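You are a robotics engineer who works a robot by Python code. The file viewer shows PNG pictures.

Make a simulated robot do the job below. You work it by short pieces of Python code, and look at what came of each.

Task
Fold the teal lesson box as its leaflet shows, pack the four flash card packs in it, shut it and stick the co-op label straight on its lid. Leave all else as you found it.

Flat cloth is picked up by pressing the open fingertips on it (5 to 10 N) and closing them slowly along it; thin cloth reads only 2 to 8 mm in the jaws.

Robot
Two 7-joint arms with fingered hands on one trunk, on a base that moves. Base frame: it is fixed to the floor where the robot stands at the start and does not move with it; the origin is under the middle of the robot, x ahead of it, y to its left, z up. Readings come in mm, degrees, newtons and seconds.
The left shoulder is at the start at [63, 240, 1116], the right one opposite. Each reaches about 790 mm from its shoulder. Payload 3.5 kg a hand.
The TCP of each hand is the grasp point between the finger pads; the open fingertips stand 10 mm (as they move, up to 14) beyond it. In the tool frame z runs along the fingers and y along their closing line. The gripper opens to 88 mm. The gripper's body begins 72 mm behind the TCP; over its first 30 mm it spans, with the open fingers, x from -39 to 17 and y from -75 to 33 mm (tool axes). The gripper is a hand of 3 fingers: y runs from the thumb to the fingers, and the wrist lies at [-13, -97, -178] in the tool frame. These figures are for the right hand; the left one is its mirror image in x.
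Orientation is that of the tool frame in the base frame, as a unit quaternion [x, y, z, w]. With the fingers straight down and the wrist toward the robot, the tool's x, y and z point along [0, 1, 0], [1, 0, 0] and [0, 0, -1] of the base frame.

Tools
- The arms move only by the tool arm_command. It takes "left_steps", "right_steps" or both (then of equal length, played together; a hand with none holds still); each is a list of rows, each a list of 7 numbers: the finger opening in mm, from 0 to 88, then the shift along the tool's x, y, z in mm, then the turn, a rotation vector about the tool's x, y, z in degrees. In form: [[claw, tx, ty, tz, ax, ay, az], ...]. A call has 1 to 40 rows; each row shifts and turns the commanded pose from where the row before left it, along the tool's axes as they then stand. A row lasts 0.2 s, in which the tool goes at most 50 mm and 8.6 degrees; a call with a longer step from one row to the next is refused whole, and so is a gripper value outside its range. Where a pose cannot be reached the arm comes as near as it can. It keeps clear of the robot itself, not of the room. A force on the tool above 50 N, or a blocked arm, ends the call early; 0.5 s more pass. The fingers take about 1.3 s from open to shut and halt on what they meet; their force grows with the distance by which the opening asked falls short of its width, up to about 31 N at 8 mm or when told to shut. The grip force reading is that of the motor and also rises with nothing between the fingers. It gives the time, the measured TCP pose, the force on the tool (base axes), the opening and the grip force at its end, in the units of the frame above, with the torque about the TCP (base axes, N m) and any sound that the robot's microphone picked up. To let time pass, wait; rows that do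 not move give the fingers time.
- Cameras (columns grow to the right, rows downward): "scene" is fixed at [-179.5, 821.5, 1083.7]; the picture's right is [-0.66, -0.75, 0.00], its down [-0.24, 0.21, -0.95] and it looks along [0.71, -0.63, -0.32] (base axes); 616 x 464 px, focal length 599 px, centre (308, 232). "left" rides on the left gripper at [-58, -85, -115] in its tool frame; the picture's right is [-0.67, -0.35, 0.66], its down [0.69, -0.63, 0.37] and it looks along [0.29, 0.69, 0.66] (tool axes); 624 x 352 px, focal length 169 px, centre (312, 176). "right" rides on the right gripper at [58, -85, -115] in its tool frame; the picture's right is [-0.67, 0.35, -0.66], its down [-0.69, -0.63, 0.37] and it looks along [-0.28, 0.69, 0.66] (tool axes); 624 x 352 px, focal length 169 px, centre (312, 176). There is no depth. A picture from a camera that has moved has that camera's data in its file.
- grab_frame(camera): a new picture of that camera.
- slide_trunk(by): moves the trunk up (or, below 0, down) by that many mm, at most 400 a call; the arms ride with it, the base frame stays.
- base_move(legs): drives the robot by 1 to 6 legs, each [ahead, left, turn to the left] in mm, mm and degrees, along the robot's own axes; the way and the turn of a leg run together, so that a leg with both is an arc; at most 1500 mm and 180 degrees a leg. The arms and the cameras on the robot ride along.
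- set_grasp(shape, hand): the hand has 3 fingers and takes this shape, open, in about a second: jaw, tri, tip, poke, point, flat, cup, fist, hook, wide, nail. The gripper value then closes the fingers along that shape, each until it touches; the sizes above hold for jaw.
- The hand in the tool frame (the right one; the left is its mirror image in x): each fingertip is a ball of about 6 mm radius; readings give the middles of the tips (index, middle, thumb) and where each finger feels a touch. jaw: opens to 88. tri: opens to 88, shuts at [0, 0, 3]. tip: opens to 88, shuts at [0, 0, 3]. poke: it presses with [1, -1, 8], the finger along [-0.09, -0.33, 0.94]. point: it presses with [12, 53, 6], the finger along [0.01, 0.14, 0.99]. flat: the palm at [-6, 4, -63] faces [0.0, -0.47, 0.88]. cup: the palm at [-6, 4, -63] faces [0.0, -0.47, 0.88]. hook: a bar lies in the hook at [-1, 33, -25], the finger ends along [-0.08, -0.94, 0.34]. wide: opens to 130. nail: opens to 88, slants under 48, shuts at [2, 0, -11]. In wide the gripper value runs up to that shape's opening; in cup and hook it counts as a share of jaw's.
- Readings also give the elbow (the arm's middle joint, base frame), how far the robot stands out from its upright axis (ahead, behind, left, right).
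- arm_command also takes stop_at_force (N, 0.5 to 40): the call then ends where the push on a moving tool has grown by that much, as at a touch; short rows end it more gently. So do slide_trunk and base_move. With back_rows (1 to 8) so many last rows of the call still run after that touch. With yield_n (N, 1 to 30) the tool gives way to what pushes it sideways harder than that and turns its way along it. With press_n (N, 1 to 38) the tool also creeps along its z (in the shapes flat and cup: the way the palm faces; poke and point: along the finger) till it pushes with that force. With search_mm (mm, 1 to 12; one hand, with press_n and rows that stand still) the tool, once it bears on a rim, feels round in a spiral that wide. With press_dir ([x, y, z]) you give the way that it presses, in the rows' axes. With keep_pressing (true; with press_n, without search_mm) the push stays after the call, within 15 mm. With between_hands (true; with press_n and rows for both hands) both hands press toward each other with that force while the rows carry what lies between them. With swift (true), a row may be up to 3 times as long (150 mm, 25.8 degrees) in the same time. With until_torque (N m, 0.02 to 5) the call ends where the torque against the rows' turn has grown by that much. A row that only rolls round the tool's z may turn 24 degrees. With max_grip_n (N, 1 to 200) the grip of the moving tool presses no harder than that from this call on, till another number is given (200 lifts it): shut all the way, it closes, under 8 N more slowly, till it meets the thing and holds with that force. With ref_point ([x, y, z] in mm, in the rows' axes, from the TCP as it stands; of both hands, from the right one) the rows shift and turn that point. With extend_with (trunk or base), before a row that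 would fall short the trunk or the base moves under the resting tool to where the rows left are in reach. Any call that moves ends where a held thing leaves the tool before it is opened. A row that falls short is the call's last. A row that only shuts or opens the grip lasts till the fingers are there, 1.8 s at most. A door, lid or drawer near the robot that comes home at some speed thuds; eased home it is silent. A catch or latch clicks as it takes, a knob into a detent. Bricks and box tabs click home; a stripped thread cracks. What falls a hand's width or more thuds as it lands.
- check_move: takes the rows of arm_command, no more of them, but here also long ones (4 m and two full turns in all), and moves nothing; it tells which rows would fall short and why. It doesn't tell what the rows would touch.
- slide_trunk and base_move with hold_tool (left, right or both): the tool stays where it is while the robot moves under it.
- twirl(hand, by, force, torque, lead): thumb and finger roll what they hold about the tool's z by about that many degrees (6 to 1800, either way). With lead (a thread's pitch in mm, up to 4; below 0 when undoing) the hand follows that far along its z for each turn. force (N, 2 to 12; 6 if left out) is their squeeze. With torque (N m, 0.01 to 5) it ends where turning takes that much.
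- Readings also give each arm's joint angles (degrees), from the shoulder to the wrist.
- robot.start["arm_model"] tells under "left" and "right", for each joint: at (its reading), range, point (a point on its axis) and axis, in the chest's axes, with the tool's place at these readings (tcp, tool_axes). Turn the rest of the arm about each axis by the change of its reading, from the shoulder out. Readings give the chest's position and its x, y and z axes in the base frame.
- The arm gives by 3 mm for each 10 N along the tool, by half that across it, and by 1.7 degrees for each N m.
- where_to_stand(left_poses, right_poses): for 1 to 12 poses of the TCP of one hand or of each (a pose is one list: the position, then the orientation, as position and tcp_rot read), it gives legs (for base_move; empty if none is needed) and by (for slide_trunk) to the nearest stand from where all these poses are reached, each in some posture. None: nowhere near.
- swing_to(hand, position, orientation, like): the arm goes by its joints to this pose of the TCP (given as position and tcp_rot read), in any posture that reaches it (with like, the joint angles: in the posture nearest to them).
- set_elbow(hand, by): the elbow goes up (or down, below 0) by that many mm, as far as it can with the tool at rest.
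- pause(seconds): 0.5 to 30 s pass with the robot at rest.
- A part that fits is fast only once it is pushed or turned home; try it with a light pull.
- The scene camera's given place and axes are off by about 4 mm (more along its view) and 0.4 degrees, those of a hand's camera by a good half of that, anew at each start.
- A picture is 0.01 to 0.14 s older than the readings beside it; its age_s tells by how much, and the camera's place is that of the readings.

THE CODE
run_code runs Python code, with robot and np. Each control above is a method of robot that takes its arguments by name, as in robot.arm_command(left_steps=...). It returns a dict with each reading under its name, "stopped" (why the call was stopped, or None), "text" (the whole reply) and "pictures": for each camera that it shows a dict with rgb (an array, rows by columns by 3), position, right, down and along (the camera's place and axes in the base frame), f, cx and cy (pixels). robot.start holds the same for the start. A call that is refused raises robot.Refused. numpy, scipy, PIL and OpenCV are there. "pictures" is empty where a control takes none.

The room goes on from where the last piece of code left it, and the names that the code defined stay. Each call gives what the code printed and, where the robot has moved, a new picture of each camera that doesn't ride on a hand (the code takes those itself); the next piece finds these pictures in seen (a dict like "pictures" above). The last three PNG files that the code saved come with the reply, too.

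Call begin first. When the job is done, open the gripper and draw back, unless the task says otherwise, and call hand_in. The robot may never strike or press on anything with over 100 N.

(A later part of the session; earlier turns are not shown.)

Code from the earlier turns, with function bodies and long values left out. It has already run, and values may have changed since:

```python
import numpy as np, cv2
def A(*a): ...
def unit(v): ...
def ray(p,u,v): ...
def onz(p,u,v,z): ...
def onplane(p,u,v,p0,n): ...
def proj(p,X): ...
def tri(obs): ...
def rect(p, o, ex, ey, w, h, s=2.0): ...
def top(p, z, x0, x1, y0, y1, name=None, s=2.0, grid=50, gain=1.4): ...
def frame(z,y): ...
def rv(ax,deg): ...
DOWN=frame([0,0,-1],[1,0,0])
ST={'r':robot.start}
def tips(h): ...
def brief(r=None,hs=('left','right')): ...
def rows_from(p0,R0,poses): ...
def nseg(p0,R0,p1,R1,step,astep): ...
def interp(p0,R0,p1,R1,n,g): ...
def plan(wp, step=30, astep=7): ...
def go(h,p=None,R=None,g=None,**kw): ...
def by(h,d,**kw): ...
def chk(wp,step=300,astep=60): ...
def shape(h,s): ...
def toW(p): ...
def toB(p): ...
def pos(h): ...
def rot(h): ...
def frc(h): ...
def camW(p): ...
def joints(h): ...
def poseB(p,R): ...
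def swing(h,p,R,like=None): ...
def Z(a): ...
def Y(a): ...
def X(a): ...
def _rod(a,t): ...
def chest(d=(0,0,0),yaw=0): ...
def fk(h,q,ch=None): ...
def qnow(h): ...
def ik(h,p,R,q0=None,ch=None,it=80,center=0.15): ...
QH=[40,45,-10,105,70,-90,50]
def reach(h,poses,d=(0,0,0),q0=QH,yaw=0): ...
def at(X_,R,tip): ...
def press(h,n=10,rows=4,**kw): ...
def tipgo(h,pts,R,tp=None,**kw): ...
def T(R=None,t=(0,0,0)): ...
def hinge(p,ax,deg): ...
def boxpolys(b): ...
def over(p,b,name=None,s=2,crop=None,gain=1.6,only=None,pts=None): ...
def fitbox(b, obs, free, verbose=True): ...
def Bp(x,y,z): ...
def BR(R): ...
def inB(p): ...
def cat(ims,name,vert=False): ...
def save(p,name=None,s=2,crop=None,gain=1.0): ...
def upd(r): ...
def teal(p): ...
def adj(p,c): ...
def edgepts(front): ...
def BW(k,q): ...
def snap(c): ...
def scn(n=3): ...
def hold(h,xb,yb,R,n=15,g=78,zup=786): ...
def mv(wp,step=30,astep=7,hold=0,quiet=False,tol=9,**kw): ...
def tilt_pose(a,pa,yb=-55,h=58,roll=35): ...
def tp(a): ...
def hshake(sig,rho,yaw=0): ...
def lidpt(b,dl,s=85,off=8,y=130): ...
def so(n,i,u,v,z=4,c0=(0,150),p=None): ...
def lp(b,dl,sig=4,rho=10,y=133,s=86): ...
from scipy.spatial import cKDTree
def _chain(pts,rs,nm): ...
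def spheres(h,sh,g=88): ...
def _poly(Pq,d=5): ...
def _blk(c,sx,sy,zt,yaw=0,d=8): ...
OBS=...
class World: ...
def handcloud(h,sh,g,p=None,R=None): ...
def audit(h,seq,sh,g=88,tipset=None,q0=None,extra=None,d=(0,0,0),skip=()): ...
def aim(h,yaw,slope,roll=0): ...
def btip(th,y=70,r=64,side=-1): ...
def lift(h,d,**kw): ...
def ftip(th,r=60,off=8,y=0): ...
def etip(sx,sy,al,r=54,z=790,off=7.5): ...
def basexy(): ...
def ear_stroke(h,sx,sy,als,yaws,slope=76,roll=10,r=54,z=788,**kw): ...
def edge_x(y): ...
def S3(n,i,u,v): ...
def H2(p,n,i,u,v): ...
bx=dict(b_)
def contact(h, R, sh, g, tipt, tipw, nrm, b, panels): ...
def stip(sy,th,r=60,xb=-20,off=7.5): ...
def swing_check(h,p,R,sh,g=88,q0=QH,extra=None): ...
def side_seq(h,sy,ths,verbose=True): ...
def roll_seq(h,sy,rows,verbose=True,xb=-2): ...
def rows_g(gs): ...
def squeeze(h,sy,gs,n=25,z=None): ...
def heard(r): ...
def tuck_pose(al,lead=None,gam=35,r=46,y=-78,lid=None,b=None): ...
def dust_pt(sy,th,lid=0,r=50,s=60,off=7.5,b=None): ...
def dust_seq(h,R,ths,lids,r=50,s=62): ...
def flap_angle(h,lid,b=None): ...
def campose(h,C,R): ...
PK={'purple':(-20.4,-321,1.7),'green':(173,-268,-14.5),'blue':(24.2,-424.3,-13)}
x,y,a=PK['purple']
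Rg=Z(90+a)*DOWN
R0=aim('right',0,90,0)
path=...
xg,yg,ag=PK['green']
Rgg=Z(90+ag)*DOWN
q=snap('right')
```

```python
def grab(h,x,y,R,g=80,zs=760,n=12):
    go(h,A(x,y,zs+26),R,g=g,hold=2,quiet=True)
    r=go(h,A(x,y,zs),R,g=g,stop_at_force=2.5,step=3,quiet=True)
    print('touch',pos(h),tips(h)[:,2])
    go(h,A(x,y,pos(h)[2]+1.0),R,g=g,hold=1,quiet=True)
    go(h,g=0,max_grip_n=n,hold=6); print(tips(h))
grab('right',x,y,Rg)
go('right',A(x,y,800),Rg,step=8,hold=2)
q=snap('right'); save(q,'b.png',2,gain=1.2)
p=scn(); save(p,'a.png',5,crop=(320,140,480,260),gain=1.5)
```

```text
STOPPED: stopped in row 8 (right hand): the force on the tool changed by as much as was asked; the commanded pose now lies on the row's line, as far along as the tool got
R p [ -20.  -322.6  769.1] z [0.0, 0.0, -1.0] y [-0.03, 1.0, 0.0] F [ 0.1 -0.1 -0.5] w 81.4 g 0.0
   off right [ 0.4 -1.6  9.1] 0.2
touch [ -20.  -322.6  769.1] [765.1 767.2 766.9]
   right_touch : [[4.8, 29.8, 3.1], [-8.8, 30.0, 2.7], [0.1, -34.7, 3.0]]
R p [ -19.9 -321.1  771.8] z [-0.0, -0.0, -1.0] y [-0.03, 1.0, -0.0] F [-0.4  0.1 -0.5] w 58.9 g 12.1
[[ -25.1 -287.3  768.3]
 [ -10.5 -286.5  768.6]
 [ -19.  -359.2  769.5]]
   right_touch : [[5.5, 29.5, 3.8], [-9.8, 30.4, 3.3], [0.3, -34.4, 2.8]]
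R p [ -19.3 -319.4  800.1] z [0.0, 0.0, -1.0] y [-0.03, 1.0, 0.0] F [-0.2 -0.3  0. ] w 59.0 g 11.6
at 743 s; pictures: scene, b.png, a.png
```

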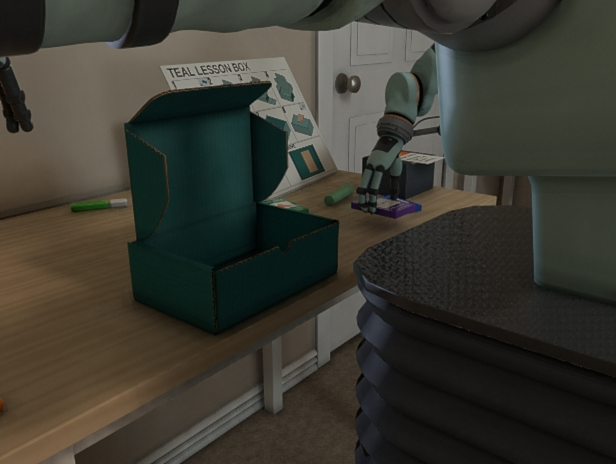

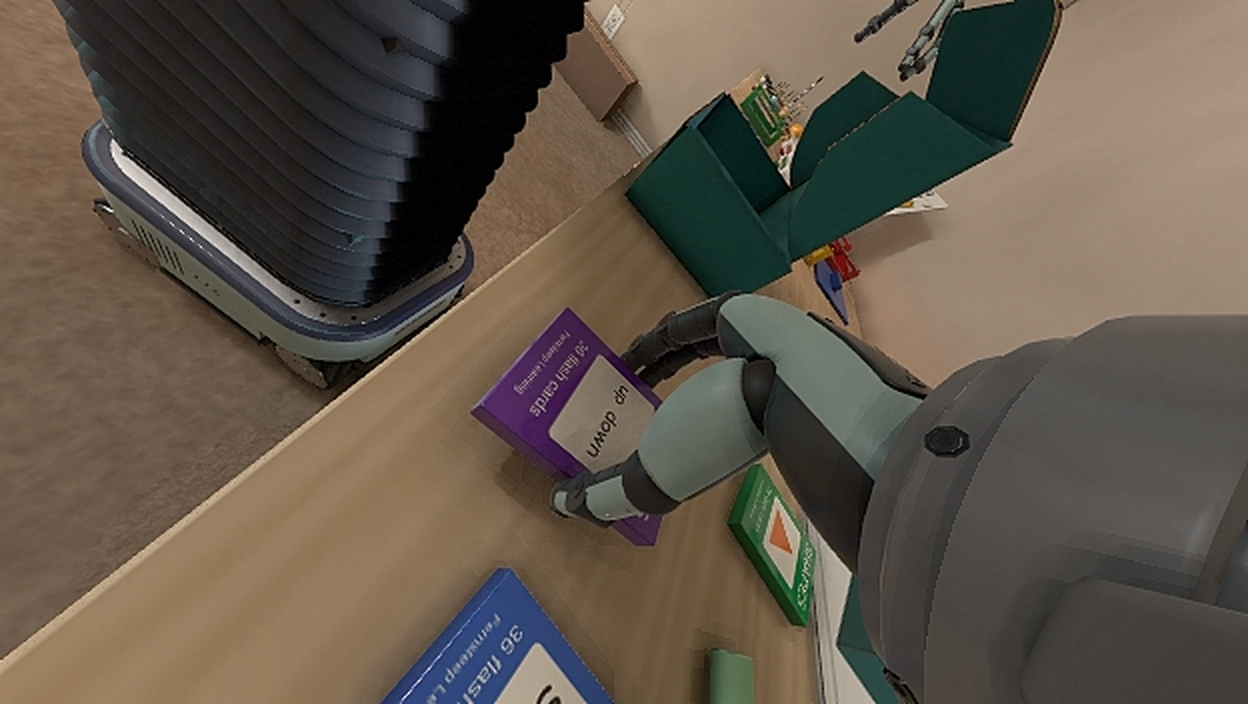

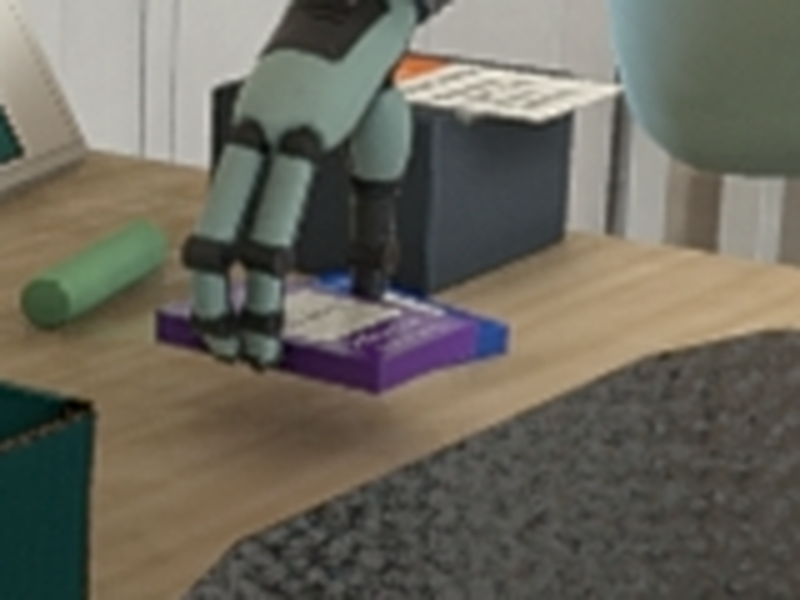

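```python
def carry_path():
    return [(A(-60,-290,875),aim('right',85,90,0)),(Bp(-62,-200,872),aim('right',70,90,0)),(Bp(-62,-100,872),aim('right',50,90,0)),(Bp(-50,-10,872),aim('right',25,90,0)),(Bp(-15,0,870),R0)]
cp=carry_path()
chk({'right':cp})
audit('right',[(p,R,bx) for p,R in cp],'jaw',60,q0=QH)
go('right',A(x,y,875),Rg,quiet=True)
for p,R in cp[:3]:
    go('right',p,R,quiet=True); print(pos('right'),qnow('right'),ST['r']['right_elbow'])
p=scn(); over(p,bx,'a.png',2)
```

```text
every row is in reach
right fingertips at the last pose, as now bent (base frame): [[451.0, 403.0, 866.0], [453.0, 388.0, 866.0], [382.0, 387.0, 866.0]]
[ -60 -290  875] q [ 23  73 -20 112 127 -82 -34] err 0 0 elbz 1056 (91.0, 'thumb', 'purple')
[ -88 -177  872] q [ 37  73 -42 131  94 -61   5] err 0 0 elbz 1066 (51.0, 'index', 'sr')
[-88 -77 872] q [ 51  54 -57 136  66 -80  60] err 0 0 elbz 1022 (27.0, 'thumb', 'sr')
[-77  13 872] q [  62   30  -67  126   64 -112  107] err 0 0 elbz 998 (25.0, 'thumb', 'f')
[-42  23 870] q [  78   26  -78  115   76 -121  144] err 0 0 elbz 1061 (35.0, 'thumb', 'f')
[ -60.1 -290.2  871.9] [ 100.2   89.5 -122.   114.1  -47.6   39.6   85. ] [282.9, -156.5, 1231.5]
[ -86.1 -176.7  870.6] [ 123.4   67.6 -147.9  131.3  -45.3   -4.4  133.5] [346.3, -64.5, 1287.6]
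[-89.9 -79.3 875.2] [ 123.5   45.  -137.5  136.8   14.2  -40.5  130.6] [390.1, 48.5, 1298.0]
at 748 s; pictures: scene, a.png
```

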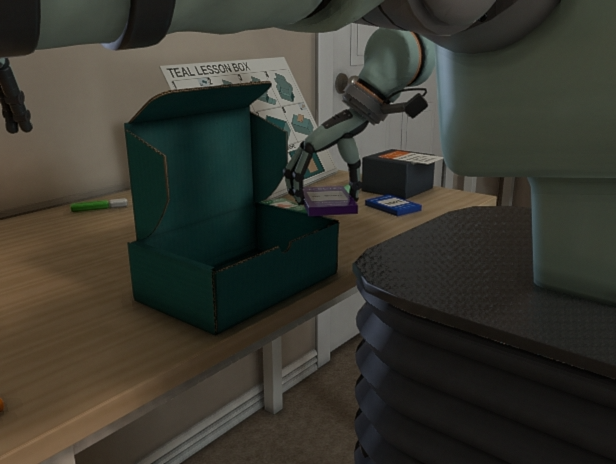

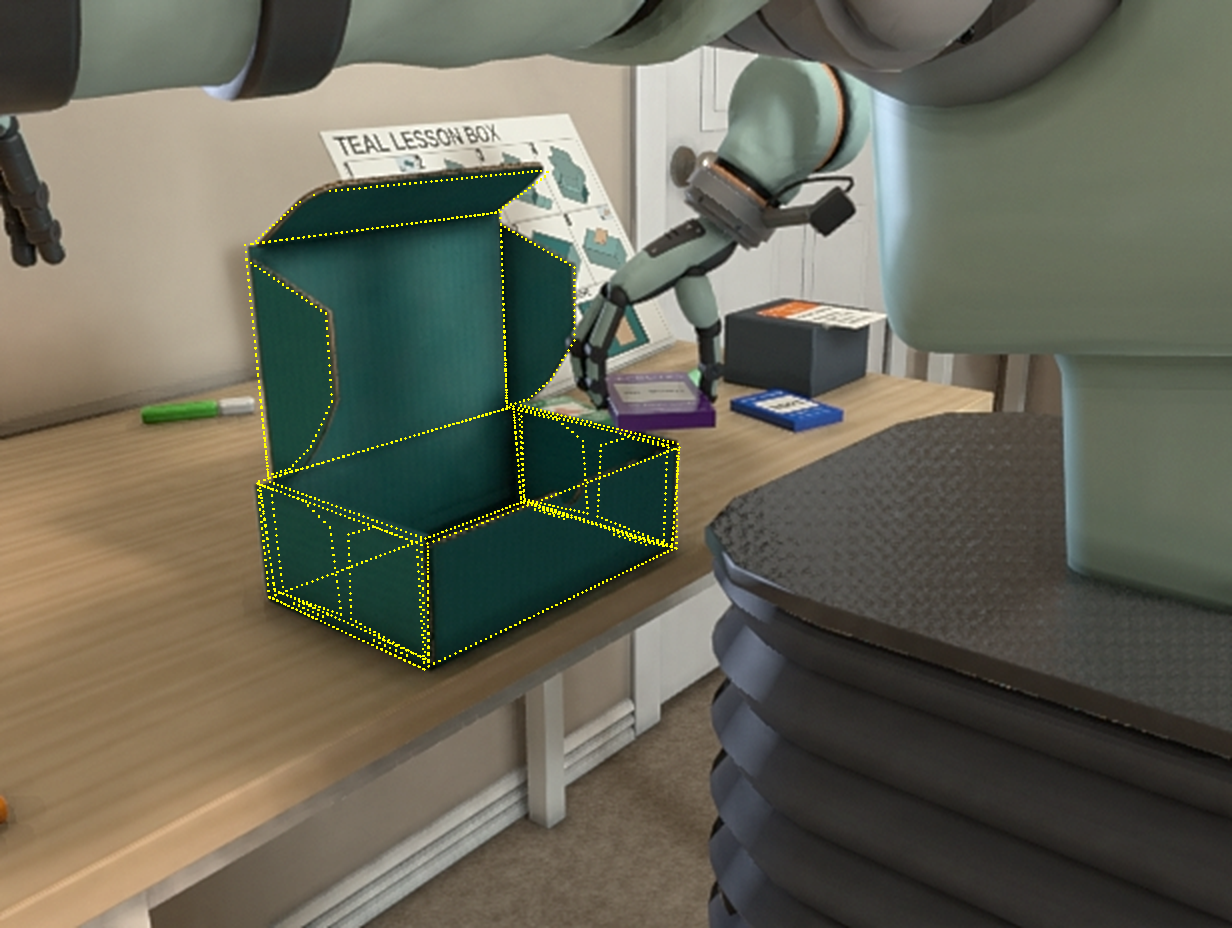

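```python
def clr(h,sh='jaw',g=70,b=None):
    return World(bx if b is None else b).clear(h,pos(h),rot(h),sh,g,q=qnow(h))
for p,R in cp[3:]:
    go('right',p,R,quiet=True); print(pos('right'),qnow('right'),clr('right',g=60))
go('right',Bp(4,0,850),R0,quiet=True); print(clr('right',g=60))
go('right',Bp(4,0,795),R0,step=15,hold=2); print(qnow('right'),clr('right',g=60))
q=snap('right'); over(q,bx,'b.png',2,gain=2)
```

```text
[-78.8  11.5 871.1] [ 120.1   24.7 -121.7  125.8   52.5  -63.1  146.3] (24.0, 'thumb', 'f')
[-41.1  24.2 870.5] [ 123.5   17.3 -119.7  115.    75.9  -70.3  158. ] (36.0, 'thumb', 'f')
(23.0, 'index', 'lid')
   right_touch : [[5.3, 30.0, 4.3], [-10.3, 30.5, 3.5], [0.4, -32.5, 2.8]]
R p [-23.7  23.5 797.3] z [0.0, 0.01, -1.0] y [1.0, 0.01, 0.0] F [-0.1  0.3 -0.8] w 59.5 g 12.3
[ 108.1   15.8 -119.2  105.8   67.   -74.9  155.7] (25.0, 'middle', 'b')
at 753 s; pictures: scene, b.png
```

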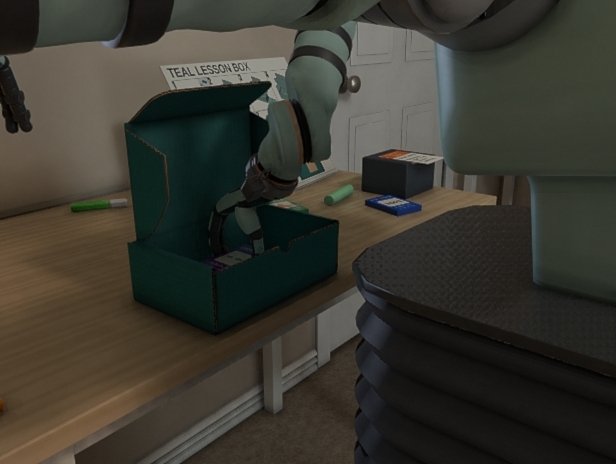

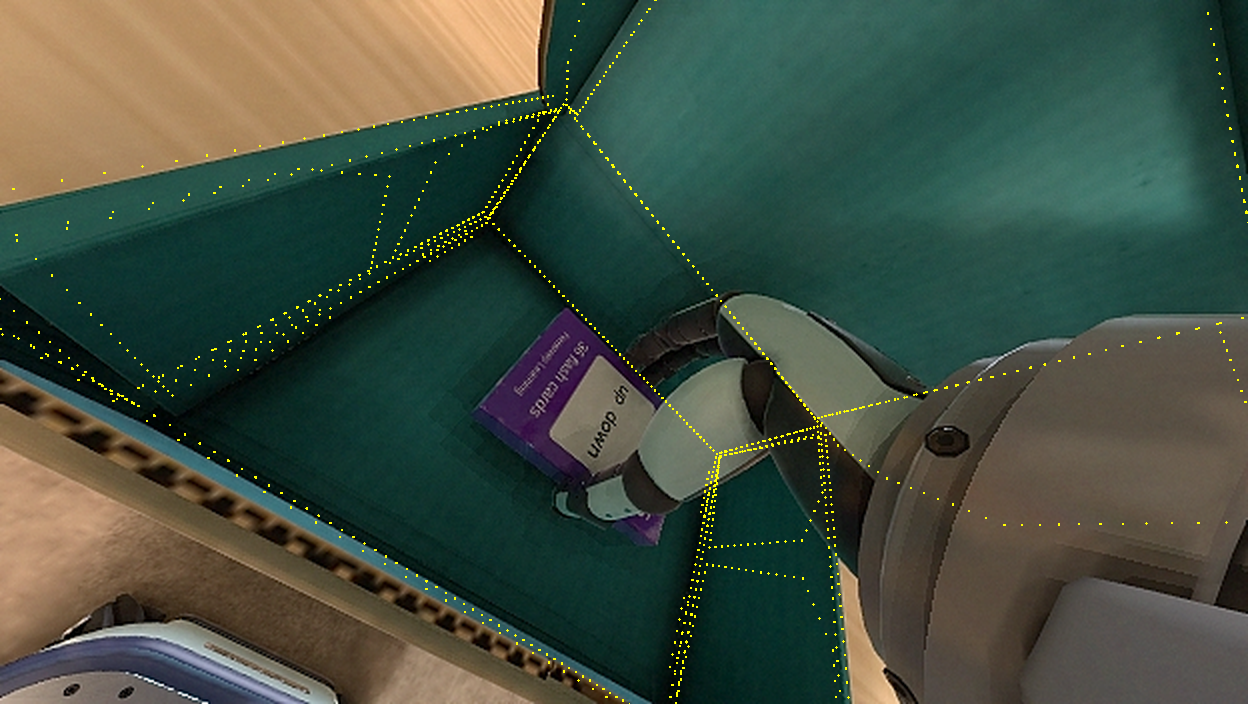

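```python
def put(h,xb,yb,R,zexp):
    go(h,Bp(xb,yb,zexp+10),R,step=10,hold=1,quiet=True)
    go(h,Bp(xb,yb,zexp-6),R,stop_at_force=2,step=2,quiet=True)
    print('set at',inB(pos(h)),frc(h))
    go(h,g=76,hold=4)
    go(h,Bp(xb,yb,850),R,g=76,step=15,quiet=True)
    go(h,Bp(-15,yb,872),R,g=76,hold=1,quiet=True)
put('right',4,0,R0,775)
q=snap('right'); over(q,bx,'b.png',2,gain=2)
top(q,774,-120,70,-100,150,'a.png',s=3,grid=20,gain=2)
```

```text
STOPPED: stopped in row 7 (right hand): the force on the tool changed by as much as was asked; the commanded pose now lies on the row's line, as far along as the tool got
   right_touch : [[5.1, 30.4, 3.6], [-10.6, 30.2, 2.9], [-0.2, -33.4, 2.7]]
R p [-25.   23.8 773.9] z [0.0, 0.0, -1.0] y [1.0, 0.01, 0.0] F [ 0.  -0.4 -0.4] w 59.5 g 12.2
   off right [-2.   0.8  4.9] 0.1
set at [  2.    0.8 773.9] [ 0.  -0.4 -0.4]
R p [-25.6  23.4 773.4] z [0.0, 0.0, -1.0] y [1.0, 0.01, 0.0] F [ 0.8 -0.9 -0.4] w 75.2 g 0.0
at 761 s; pictures: scene, b.png, a.png
```

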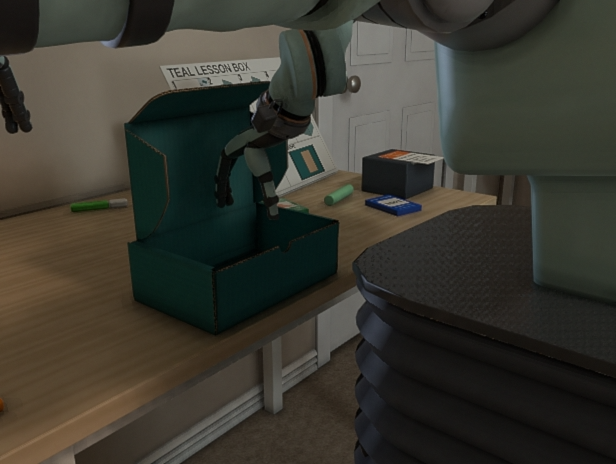

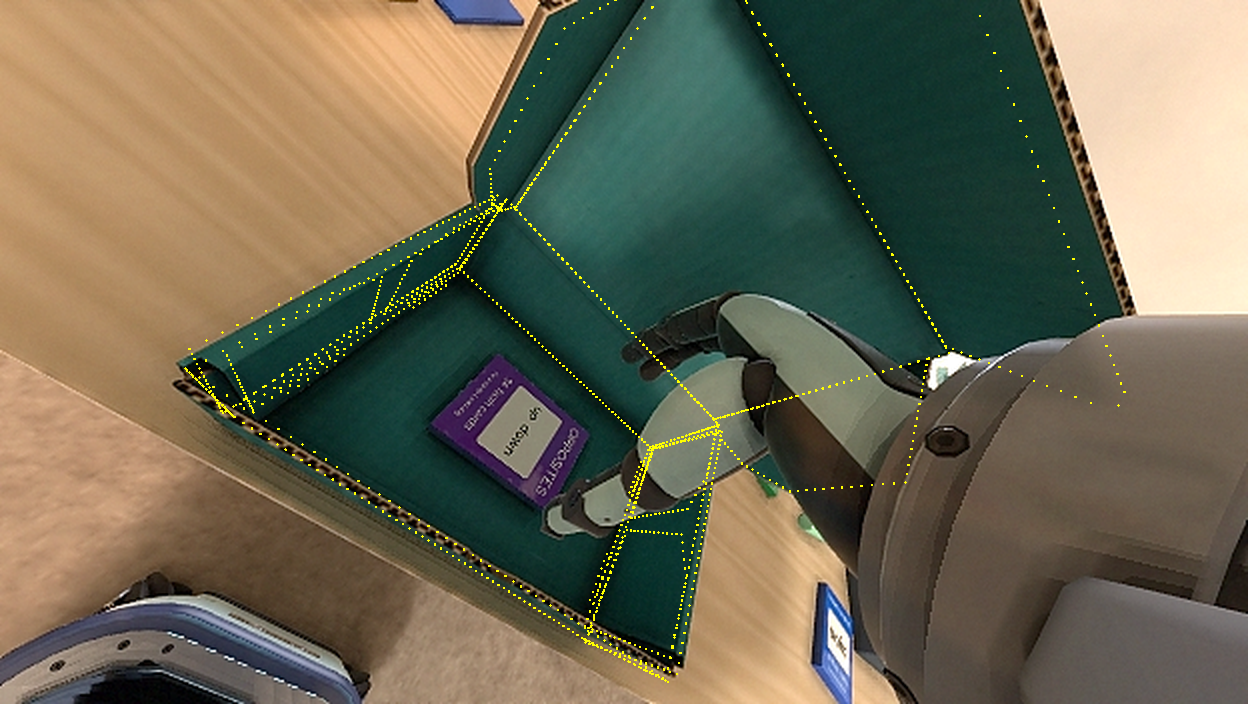

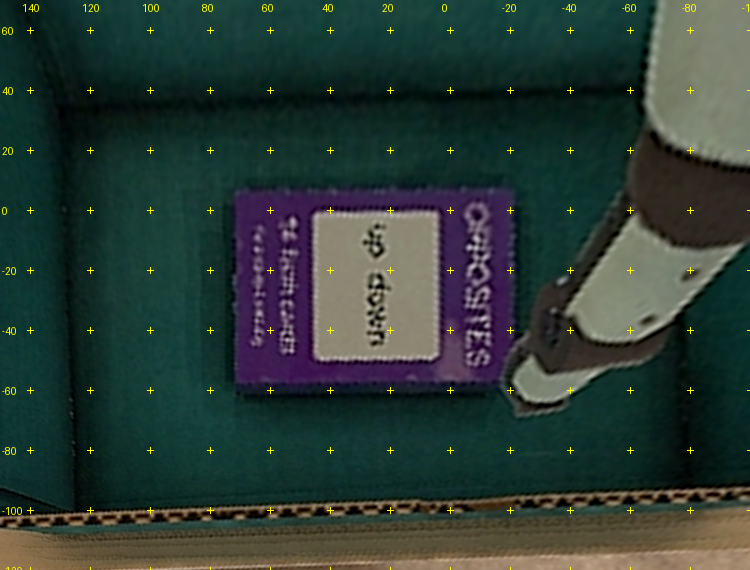

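```python
def out_path(g=76):
    mv({'right':[(p,R,g) for p,R in cp[::-1][1:]]},quiet=True)
out_path()
chk({'right':[(A(xg,yg,850),Rgg),(A(xg,yg,768),Rgg)]})
go('right',A(xg-20,yg,850),Rgg,g=82,hold=2); print(qnow('right'),clr('right',g=82))
q=snap('right'); top(q,771,90,250,-350,-190,'b.png',s=4,grid=20)
```

```text
right hand would fall short: row 2 (row 2: the arm is stretched; short by 7.0 mm and 0.0 degrees; the last pose is in reach with the trunk moved by -100.0 mm; with extend_with the robot looks for a place from which the rows are in reach)
right fingertips at the last pose, as now bent (base frame): [[673.0, 181.0, 764.0], [688.0, 178.0, 765.0], [668.0, 92.0, 766.0]]
R p [ 153.4 -267.1  849.5] z [0.0, -0.0, -1.0] y [0.25, 0.97, -0.0] F [ 0.3 -0.6 -0.6] w 80.9 g 0.0
[  91.2   52.5 -114.2   54.4  -30.8   59.7   73.1] (66.0, 'thumb', 'green')
at 767 s; pictures: scene, b.png
```

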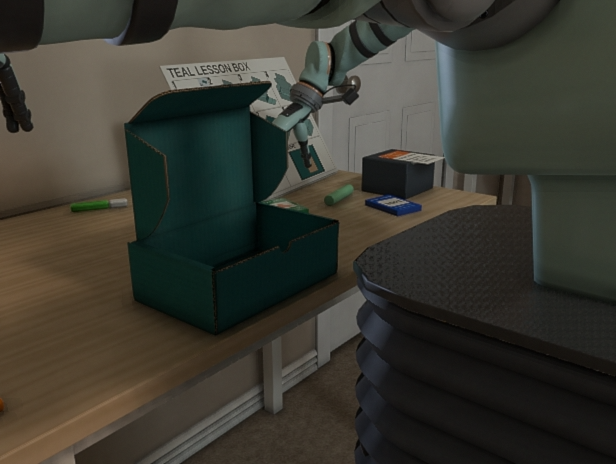

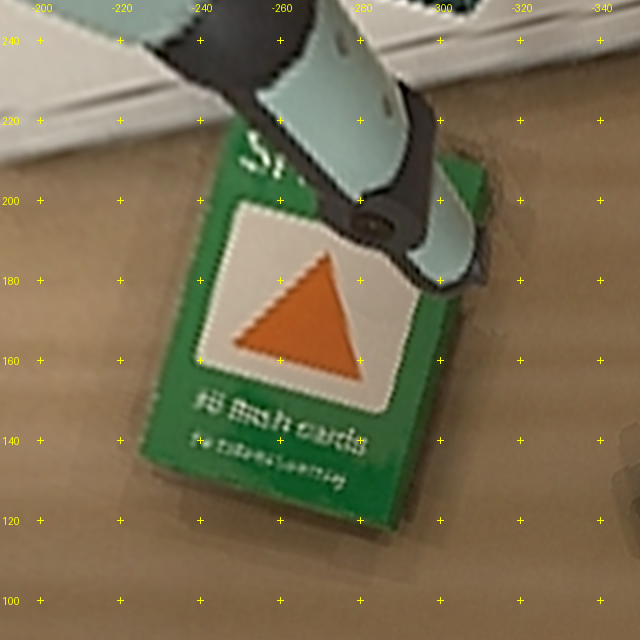

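```python
go('right',A(130,yg,850),Rgg,quiet=True)
upd(robot.base_move(legs=[[35,0,0]])); print(basexy())
xg,yg=171.5,-267
grab('right',xg,yg,Rgg)
go('right',A(xg-8,yg,785),Rgg,step=6,quiet=True); go('right',A(xg-40,yg,840),Rgg,step=15,hold=2)
q=snap('right'); save(q,'b.png',2,gain=1.2)
```

```text
(array([-415.1,   -4.9]), -0.1)
STOPPED: stopped in row 9 (right hand): the force on the tool changed by as much as was asked; the commanded pose now lies on the row's line, as far along as the tool got
R p [ 171.  -267.1  770.5] z [0.0, -0.0, -1.0] y [0.25, 0.97, -0.0] F [-0.5 -0.4  0.7] w 77.6 g 0.0
   off right [-0.5 -0.1 10.5] 0.3
touch [ 171.  -267.1  770.5] [767.5 768.7 767.5]
   right_touch : [[5.1, 32.9, 2.8], [-8.7, 34.6, 5.6], [0.0, -30.9, 2.3]]
R p [ 171.4 -267.2  770.5] z [0.0, -0.0, -1.0] y [0.25, 0.97, -0.0] F [0.2 0.9 1.9] w 57.5 g 12.0
[[ 176.2 -230.7  767.6]
 [ 189.5 -233.3  767.4]
 [ 163.2 -301.4  769.6]]
   right_touch : [[5.4, 32.6, 2.6], [-8.5, 33.2, 3.7], [0.6, -30.5, 1.4]]
R p [ 128.7 -265.9  838.6] z [0.0, 0.0, -1.0] y [0.25, 0.97, 0.0] F [ 0.   0.  -0.7] w 57.5 g 12.6
   off right [-2.8  1.1 -1.4] 0.0
at 779 s; pictures: scene, b.png
```

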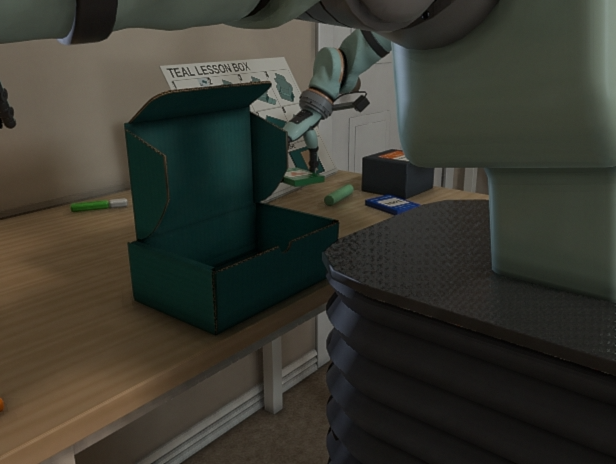

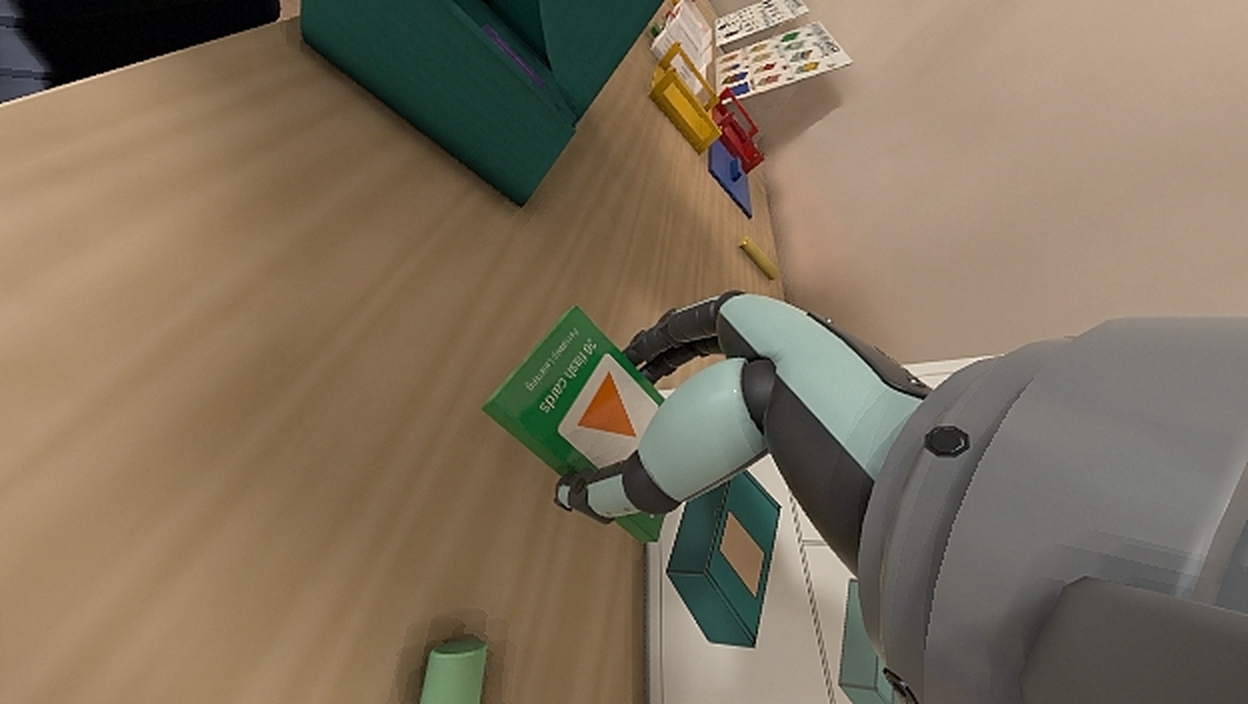

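```python
upd(robot.base_move(legs=[[-45,0,0]])); print(basexy())
def in_path(xb=2,yb=1):
    chk({'right':cp})
    mv({'right':[(p,R,0) for p,R in cp]},quiet=True); print(qnow('right'),clr('right',g=60))
    go('right',Bp(xb,yb,850),R0,quiet=True)
in_path(1.5,1.5)
put('right',1.5,1.5,R0,784)
q=snap('right'); top(q,785,-120,70,-100,150,'a.png',s=3,grid=20,gain=2)
```

```text
(array([-463.7,   -7.5]), 0.2)
every row is in reach
right fingertips at the last pose, as now bent (base frame): [[456.0, 404.0, 867.0], [458.0, 390.0, 867.0], [385.0, 389.0, 869.0]]
[ 123.5   18.4 -119.5  114.3   76.5  -69.8  155.8] (36.0, 'thumb', 'f')
STOPPED: stopped in row 7 (right hand): the force on the tool changed by as much as was asked; the commanded pose now lies on the row's line, as far along as the tool got
   right_touch : [[5.2, 33.1, 3.4], [-9.2, 32.5, 2.6], [-1.0, -30.7, 1.7]]
R p [-24.1  23.3 785.5] z [0.0, 0.0, -1.0] y [1.0, 0.0, 0.0] F [ 0.4 -0.3  1.5] w 56.7 g 11.7
   off right [ 1.4 -1.2  7.5] 0.1
set at [  2.9   0.3 785.5] [ 0.4 -0.3  1.5]
R p [-24.2  23.2 785.3] z [0.0, 0.0, -1.0] y [1.0, 0.0, 0.0] F [ 0.1 -0.3  0.4] w 75.5 g 0.0
at 794 s; pictures: scene, a.png
```

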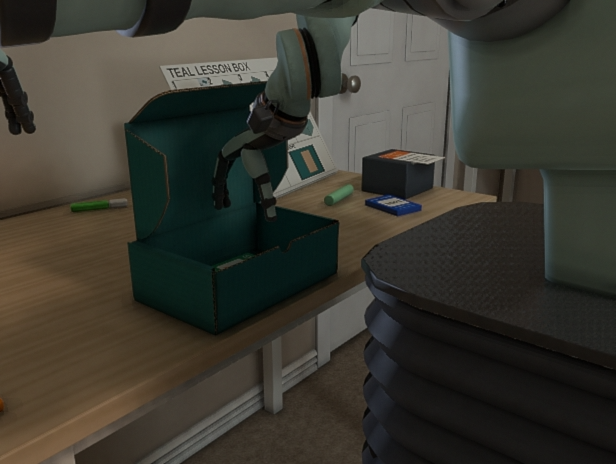

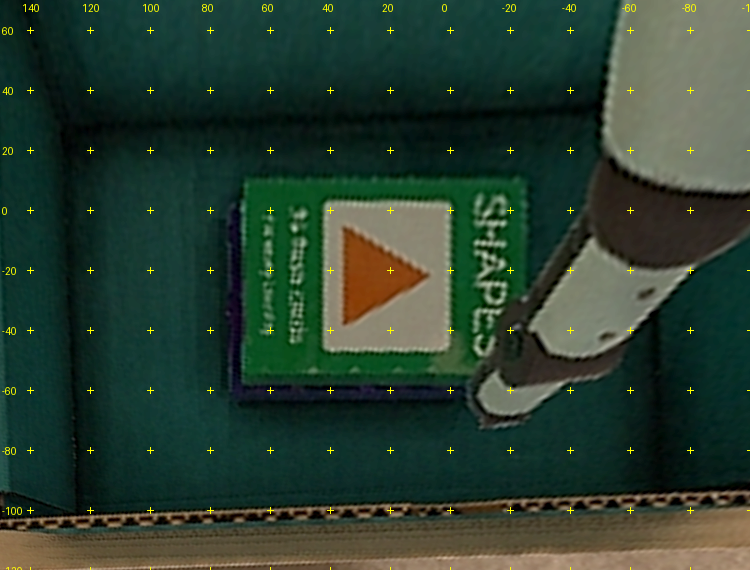

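```python
def cloud(x0,x1,y0,y1,z0,z1,d=5):
    return np.stack(np.meshgrid(*[np.linspace(a,b,max(2,int(abs(b-a)/d)+1)) for a,b in ((x0,x1),(y0,y1),(z0,z1))]),-1).reshape(-1,3)
OBS['label block']=cloud(32,138,-605,-488,760,840); OBS['label']=cloud(0,115,-587,-508,839,841,3)
for k in ('purple','green','blue'): OBS.pop(k,None)
OBS['pile']=cloud(-58,10,-25,72,763,785)
out_path()
xb_,yb_,ab=PK['blue']; Rb=Z(90+ab)*DOWN
go('right',A(xb_-15,yb_+40,875),Rb,g=80,hold=1)
w=World(bx,skip=('table',))
for z in (830,800,770):
    q1,e,a,_=ik('right',A(xb_,yb_,z),Rb,qnow('right'))
    print(z,e,w.clear('right',A(xb_,yb_,z+0.0),Rb,'jaw',80,q=q1))
C,r_,nm=spheres('right','jaw',80); C=Rb.apply(C)+A(xb_,yb_,770)
for k in ('label','label block'):
    d=cKDTree(OBS[k]).query(C)[0]-r_; print(k,d.min().round(1),nm[int(d.argmin())])
```

```text
R p [  12.3 -386.7  875.8] z [0.0, -0.01, -1.0] y [0.22, 0.97, -0.01] F [ 0.1  0.1 -0.4] w 79.6 g 0.1
   off right [ 3.1 -2.4  0.8] 0.4
830 3.441734352444813e-13 (18.0, 'thumb', 'label block')
800 7.32410687763558e-14 (16.0, 'thumb', 'label block')
770 3.488359611562036e-13 (1.0, 'index', 'table')
label 19.0 flange
label block 9.4 flange
at 799 s; pictures: scene
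```

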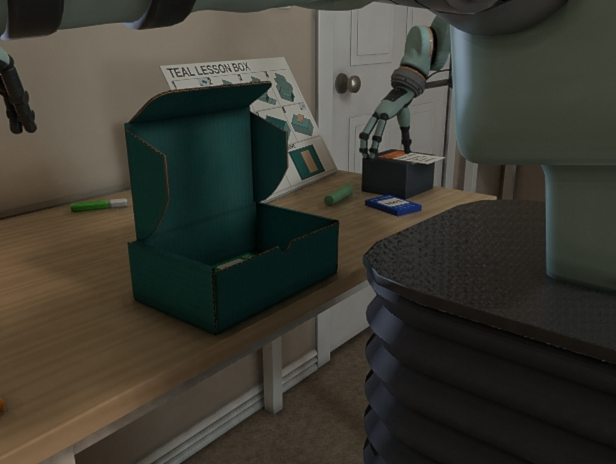

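```python
go('right',A(xb_-1,yb_+1,850),Rb,g=80,quiet=True)
grab('right',xb_-1,yb_+1,Rb)
go('right',A(xb_-4,yb_+6,790),Rb,step=7,quiet=True); go('right',A(xb_-25,yb_+50,850),Rb,step=15,hold=2)
q=snap('right'); save(q,'b.png',2,gain=1.2)
p=scn(); save(p,'a.png',5,crop=(320,120,480,240),gain=1.5)
```

```text
STOPPED: stopped in row 7 (right hand): the force on the tool changed by as much as was asked; the commanded pose now lies on the row's line, as far along as the tool got
R p [  23.1 -423.8  769.6] z [-0.0, 0.0, -1.0] y [0.22, 0.97, -0.0] F [ 0.5 -0.1  0.6] w 79.7 g 0.2
   off right [-0.1 -0.5  9.6] 0.1
touch [  23.1 -423.8  769.6] [766.9 766.8 767.4]
   right_touch : [[5.4, 31.6, 3.9], [-9.2, 32.1, 2.5], [0.2, -31.8, 3.2]]
R p [  24.2 -422.9  769.9] z [-0.0, 0.0, -1.0] y [0.22, 0.97, -0.0] F [ 0.  -0.6  0.1] w 58.8 g 12.2
[[  27.  -387.9  765.6]
 [  40.8 -390.   767.1]
 [  16.2 -458.   767.1]]
   right_touch : [[5.0, 31.7, 3.8], [-9.2, 32.0, 2.3], [0.3, -32.9, 2.3]]
R p [  -0.2 -374.8  850.8] z [-0.0, 0.0, -1.0] y [0.22, 0.97, -0.0] F [ 0.3 -0.2  0.5] w 58.8 g 11.8
at 809 s; pictures: scene, b.png, a.png
```

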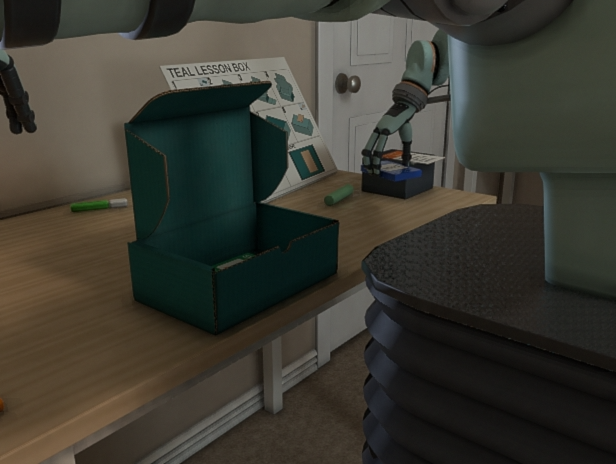

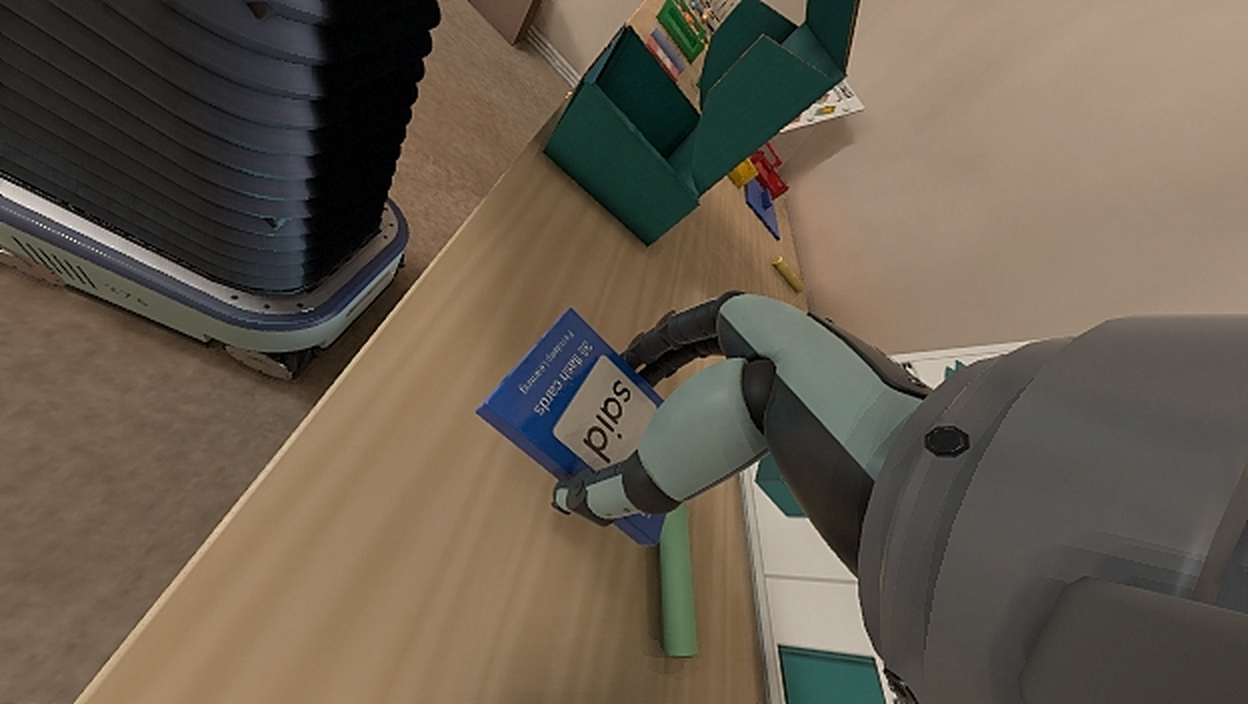

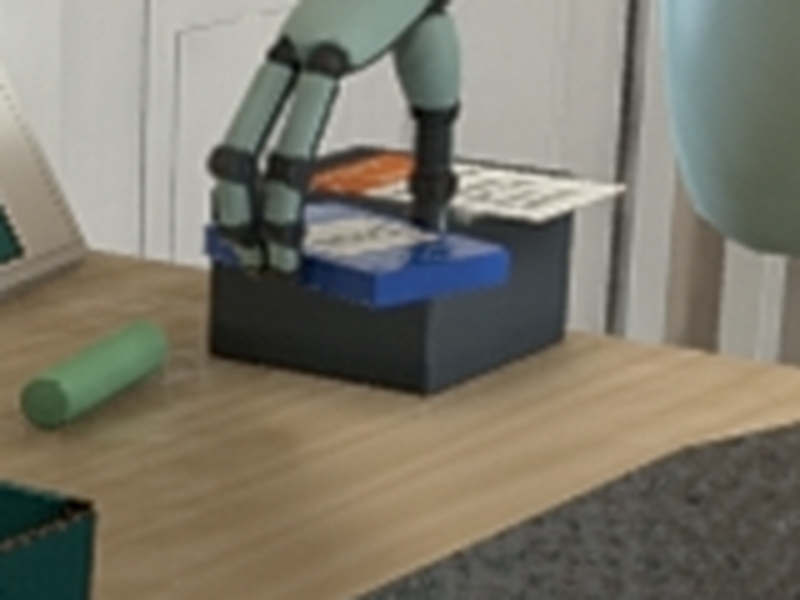

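```python
in_path(2,1)
put('right',2,1,R0,795)
q=snap('right'); top(q,796,-120,70,-100,150,'a.png',s=3,grid=20,gain=2)
out_path()
go('right',A(-60,-280,930),aim('right',80,85,0),quiet=True)
OBS['pile']=cloud(-58,10,-25,72,763,796)
RLg=Z(-85)*DOWN
chk({'left':[(A(-20,440,930),RLg)]}); print(qnow('left'))
```

```text
every row is in reach
right fingertips at the last pose, as now bent (base frame): [[454.0, 405.0, 864.0], [456.0, 390.0, 865.0], [384.0, 390.0, 865.0]]
[ 120.4   18.  -118.9  112.9   75.4  -71.8  156.2] (33.0, 'thumb', 'f')
STOPPED: stopped in row 6 (right hand): the force on the tool changed by as much as was asked; the commanded pose now lies on the row's line, as far along as the tool got
   right_touch : [[5.2, 32.2, 2.1], [-8.7, 31.8, 2.9], [0.2, -32.4, 3.6]]
R p [-26.6  23.5 798.1] z [-0.0, -0.0, -1.0] y [1.0, -0.0, -0.0] F [-0.   0.5  0. ] w 58.2 g 11.8
   off right [-1.5 -0.5  9.1] 0.5
set at [  0.4   0.5 798.1] [-0.   0.5  0. ]
R p [-27.2  23.  797.3] z [-0.0, -0.0, -1.0] y [1.0, -0.0, -0.0] F [-0.3 -0.4  0.5] w 75.4 g 0.0
every row is in reach
left fingertips at the last pose, as now bent (base frame): [[389.0, 761.0, 929.0], [403.0, 764.0, 928.0], [372.0, 859.0, 930.0]]
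[ 16.1  83.9  -2.7 117.6 119.1 -61.4  -4.9]
at 828 s; pictures: scene, a.png
```

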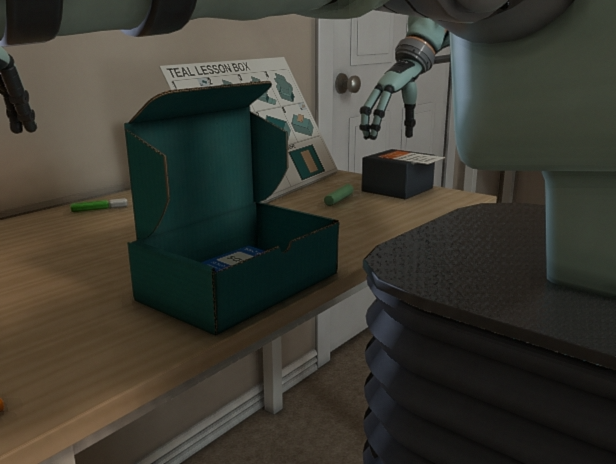

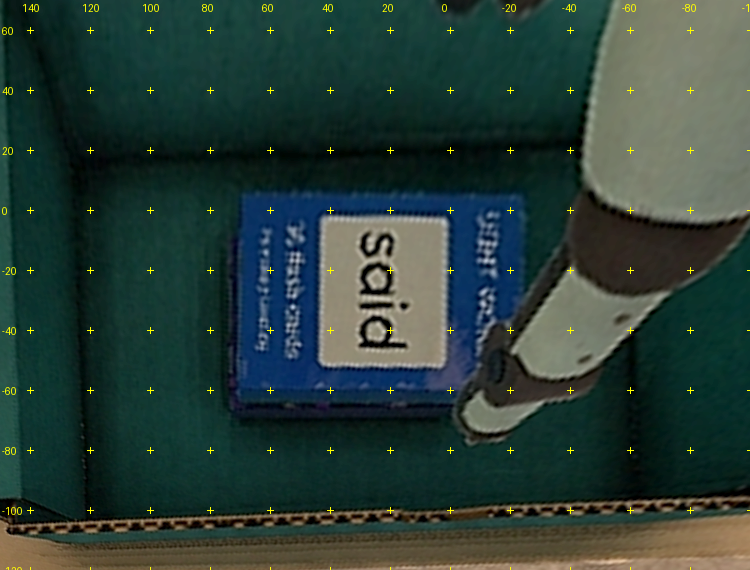

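```python
go('left',A(-20,440,900),RLg,g=80,hold=2)
q=snap('left'); print(q['position'],qnow('left')); save(q,'a.png',2,gain=1.2)
top(q,771,-140,100,330,640,'b.png',s=3.5,grid=20)
```

```text
L p [-23.5 441.5 900.8] z [0.0, -0.0, -1.0] y [0.08, -1.0, 0.0] F [ 0.2 -0.3  0.9] w 80.0 g 0.1
   off left [-3.5  1.5  0.8] 0.3
[ -87.1  520.2 1014.4] [  27.5   74.5  -13.8   78.7  146.2 -107.1  -50.3]
at 830 s; pictures: scene, a.png, b.png
```

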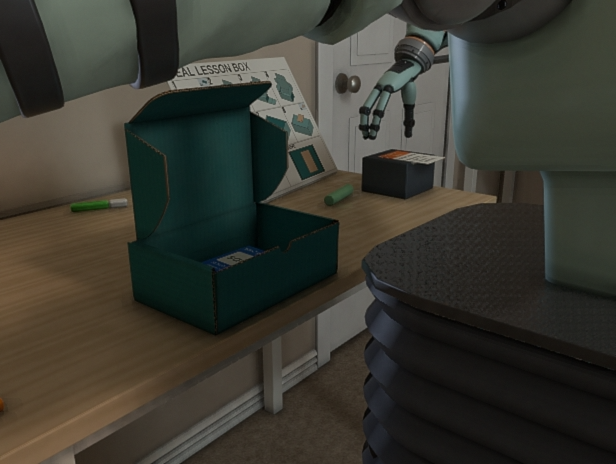

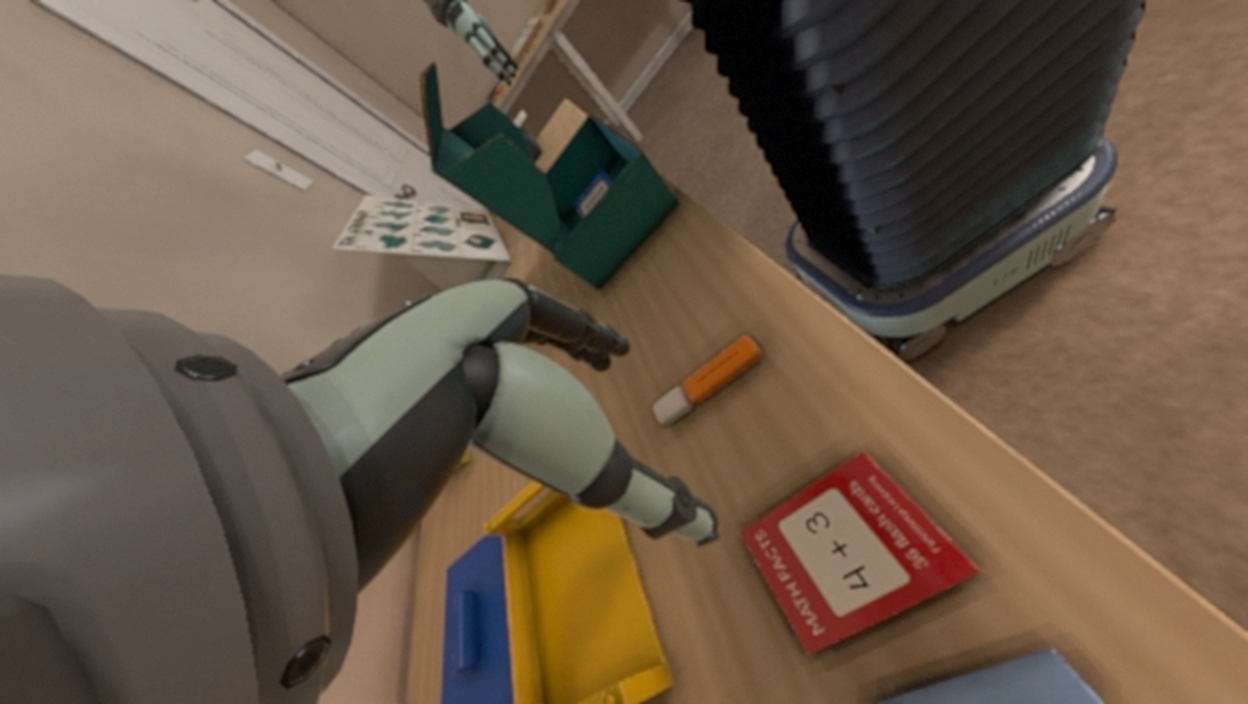

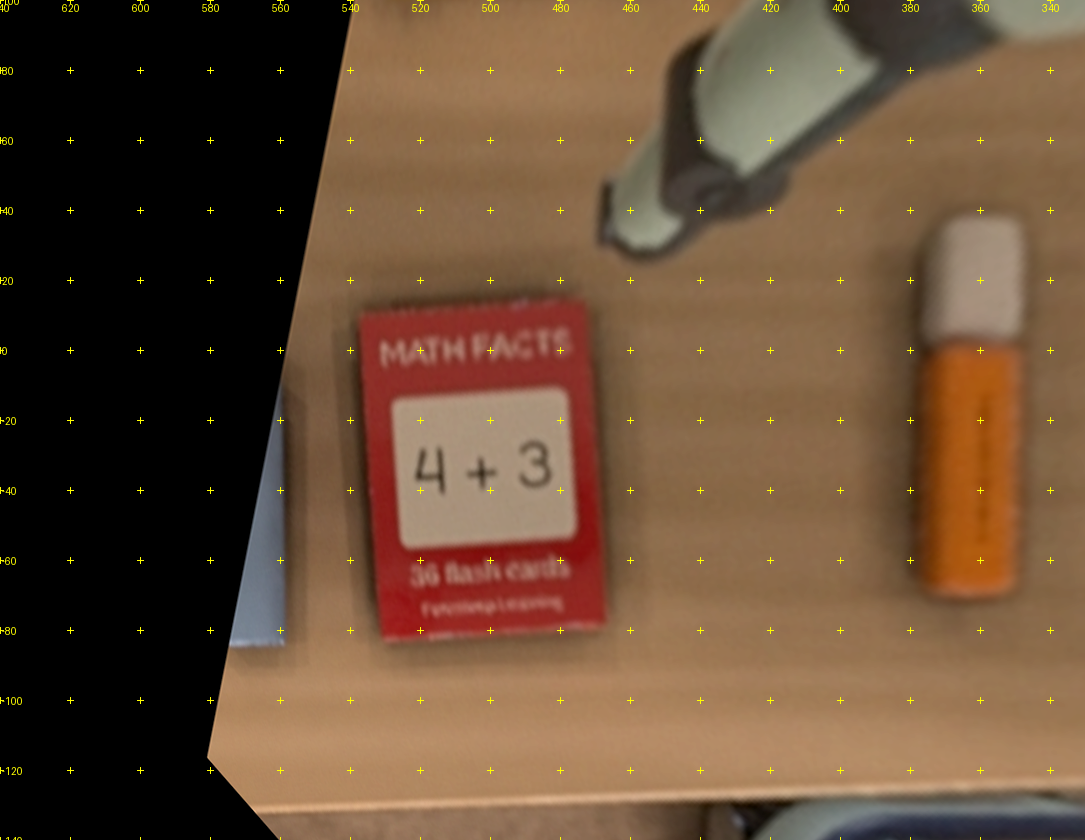

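```python
xr,yr,ar=-33.5,501,3.7; RLg=Z(-90+ar)*DOWN
cpl=[(A(-60,330,875),aim('left',-85,90,0)),(Bp(-62,200,872),aim('left',-70,90,0)),(Bp(-62,100,872),aim('left',-50,90,0)),(Bp(-50,10,872),aim('left',-25,90,0)),(Bp(-15,0,870),aim('left',0,90,0))]
chk({'left':[(A(xr,yr,830),RLg),(A(xr,yr,765),RLg),(A(xr,yr,875),RLg)]+cpl+[(Bp(2,0,850),cpl[-1][1]),(Bp(2,0,805),cpl[-1][1])]})
go('left',A(xr,yr,815),RLg,g=76,hold=3)
q=snap('left'); print(tips('left')); top(q,771,-120,60,430,620,'b.png',s=4,grid=20); save(q,'a.png',2,gain=1.2)
```

```text
every row is in reach
left fingertips at the last pose, as now bent (base frame): [[483.0, 397.0, 801.0], [483.0, 411.0, 801.0], [392.0, 389.0, 803.0]]
L p [-31.1 500.7 814.3] z [-0.0, 0.0, -1.0] y [0.07, -1.0, -0.0] F [ 0.4 -0.1  0.1] w 78.9 g 0.1
[[-33.8 461.1 808.7]
 [-19.  456.9 810.5]
 [-34.2 544.3 811.7]]
at 832 s; pictures: scene, b.png, a.png
```

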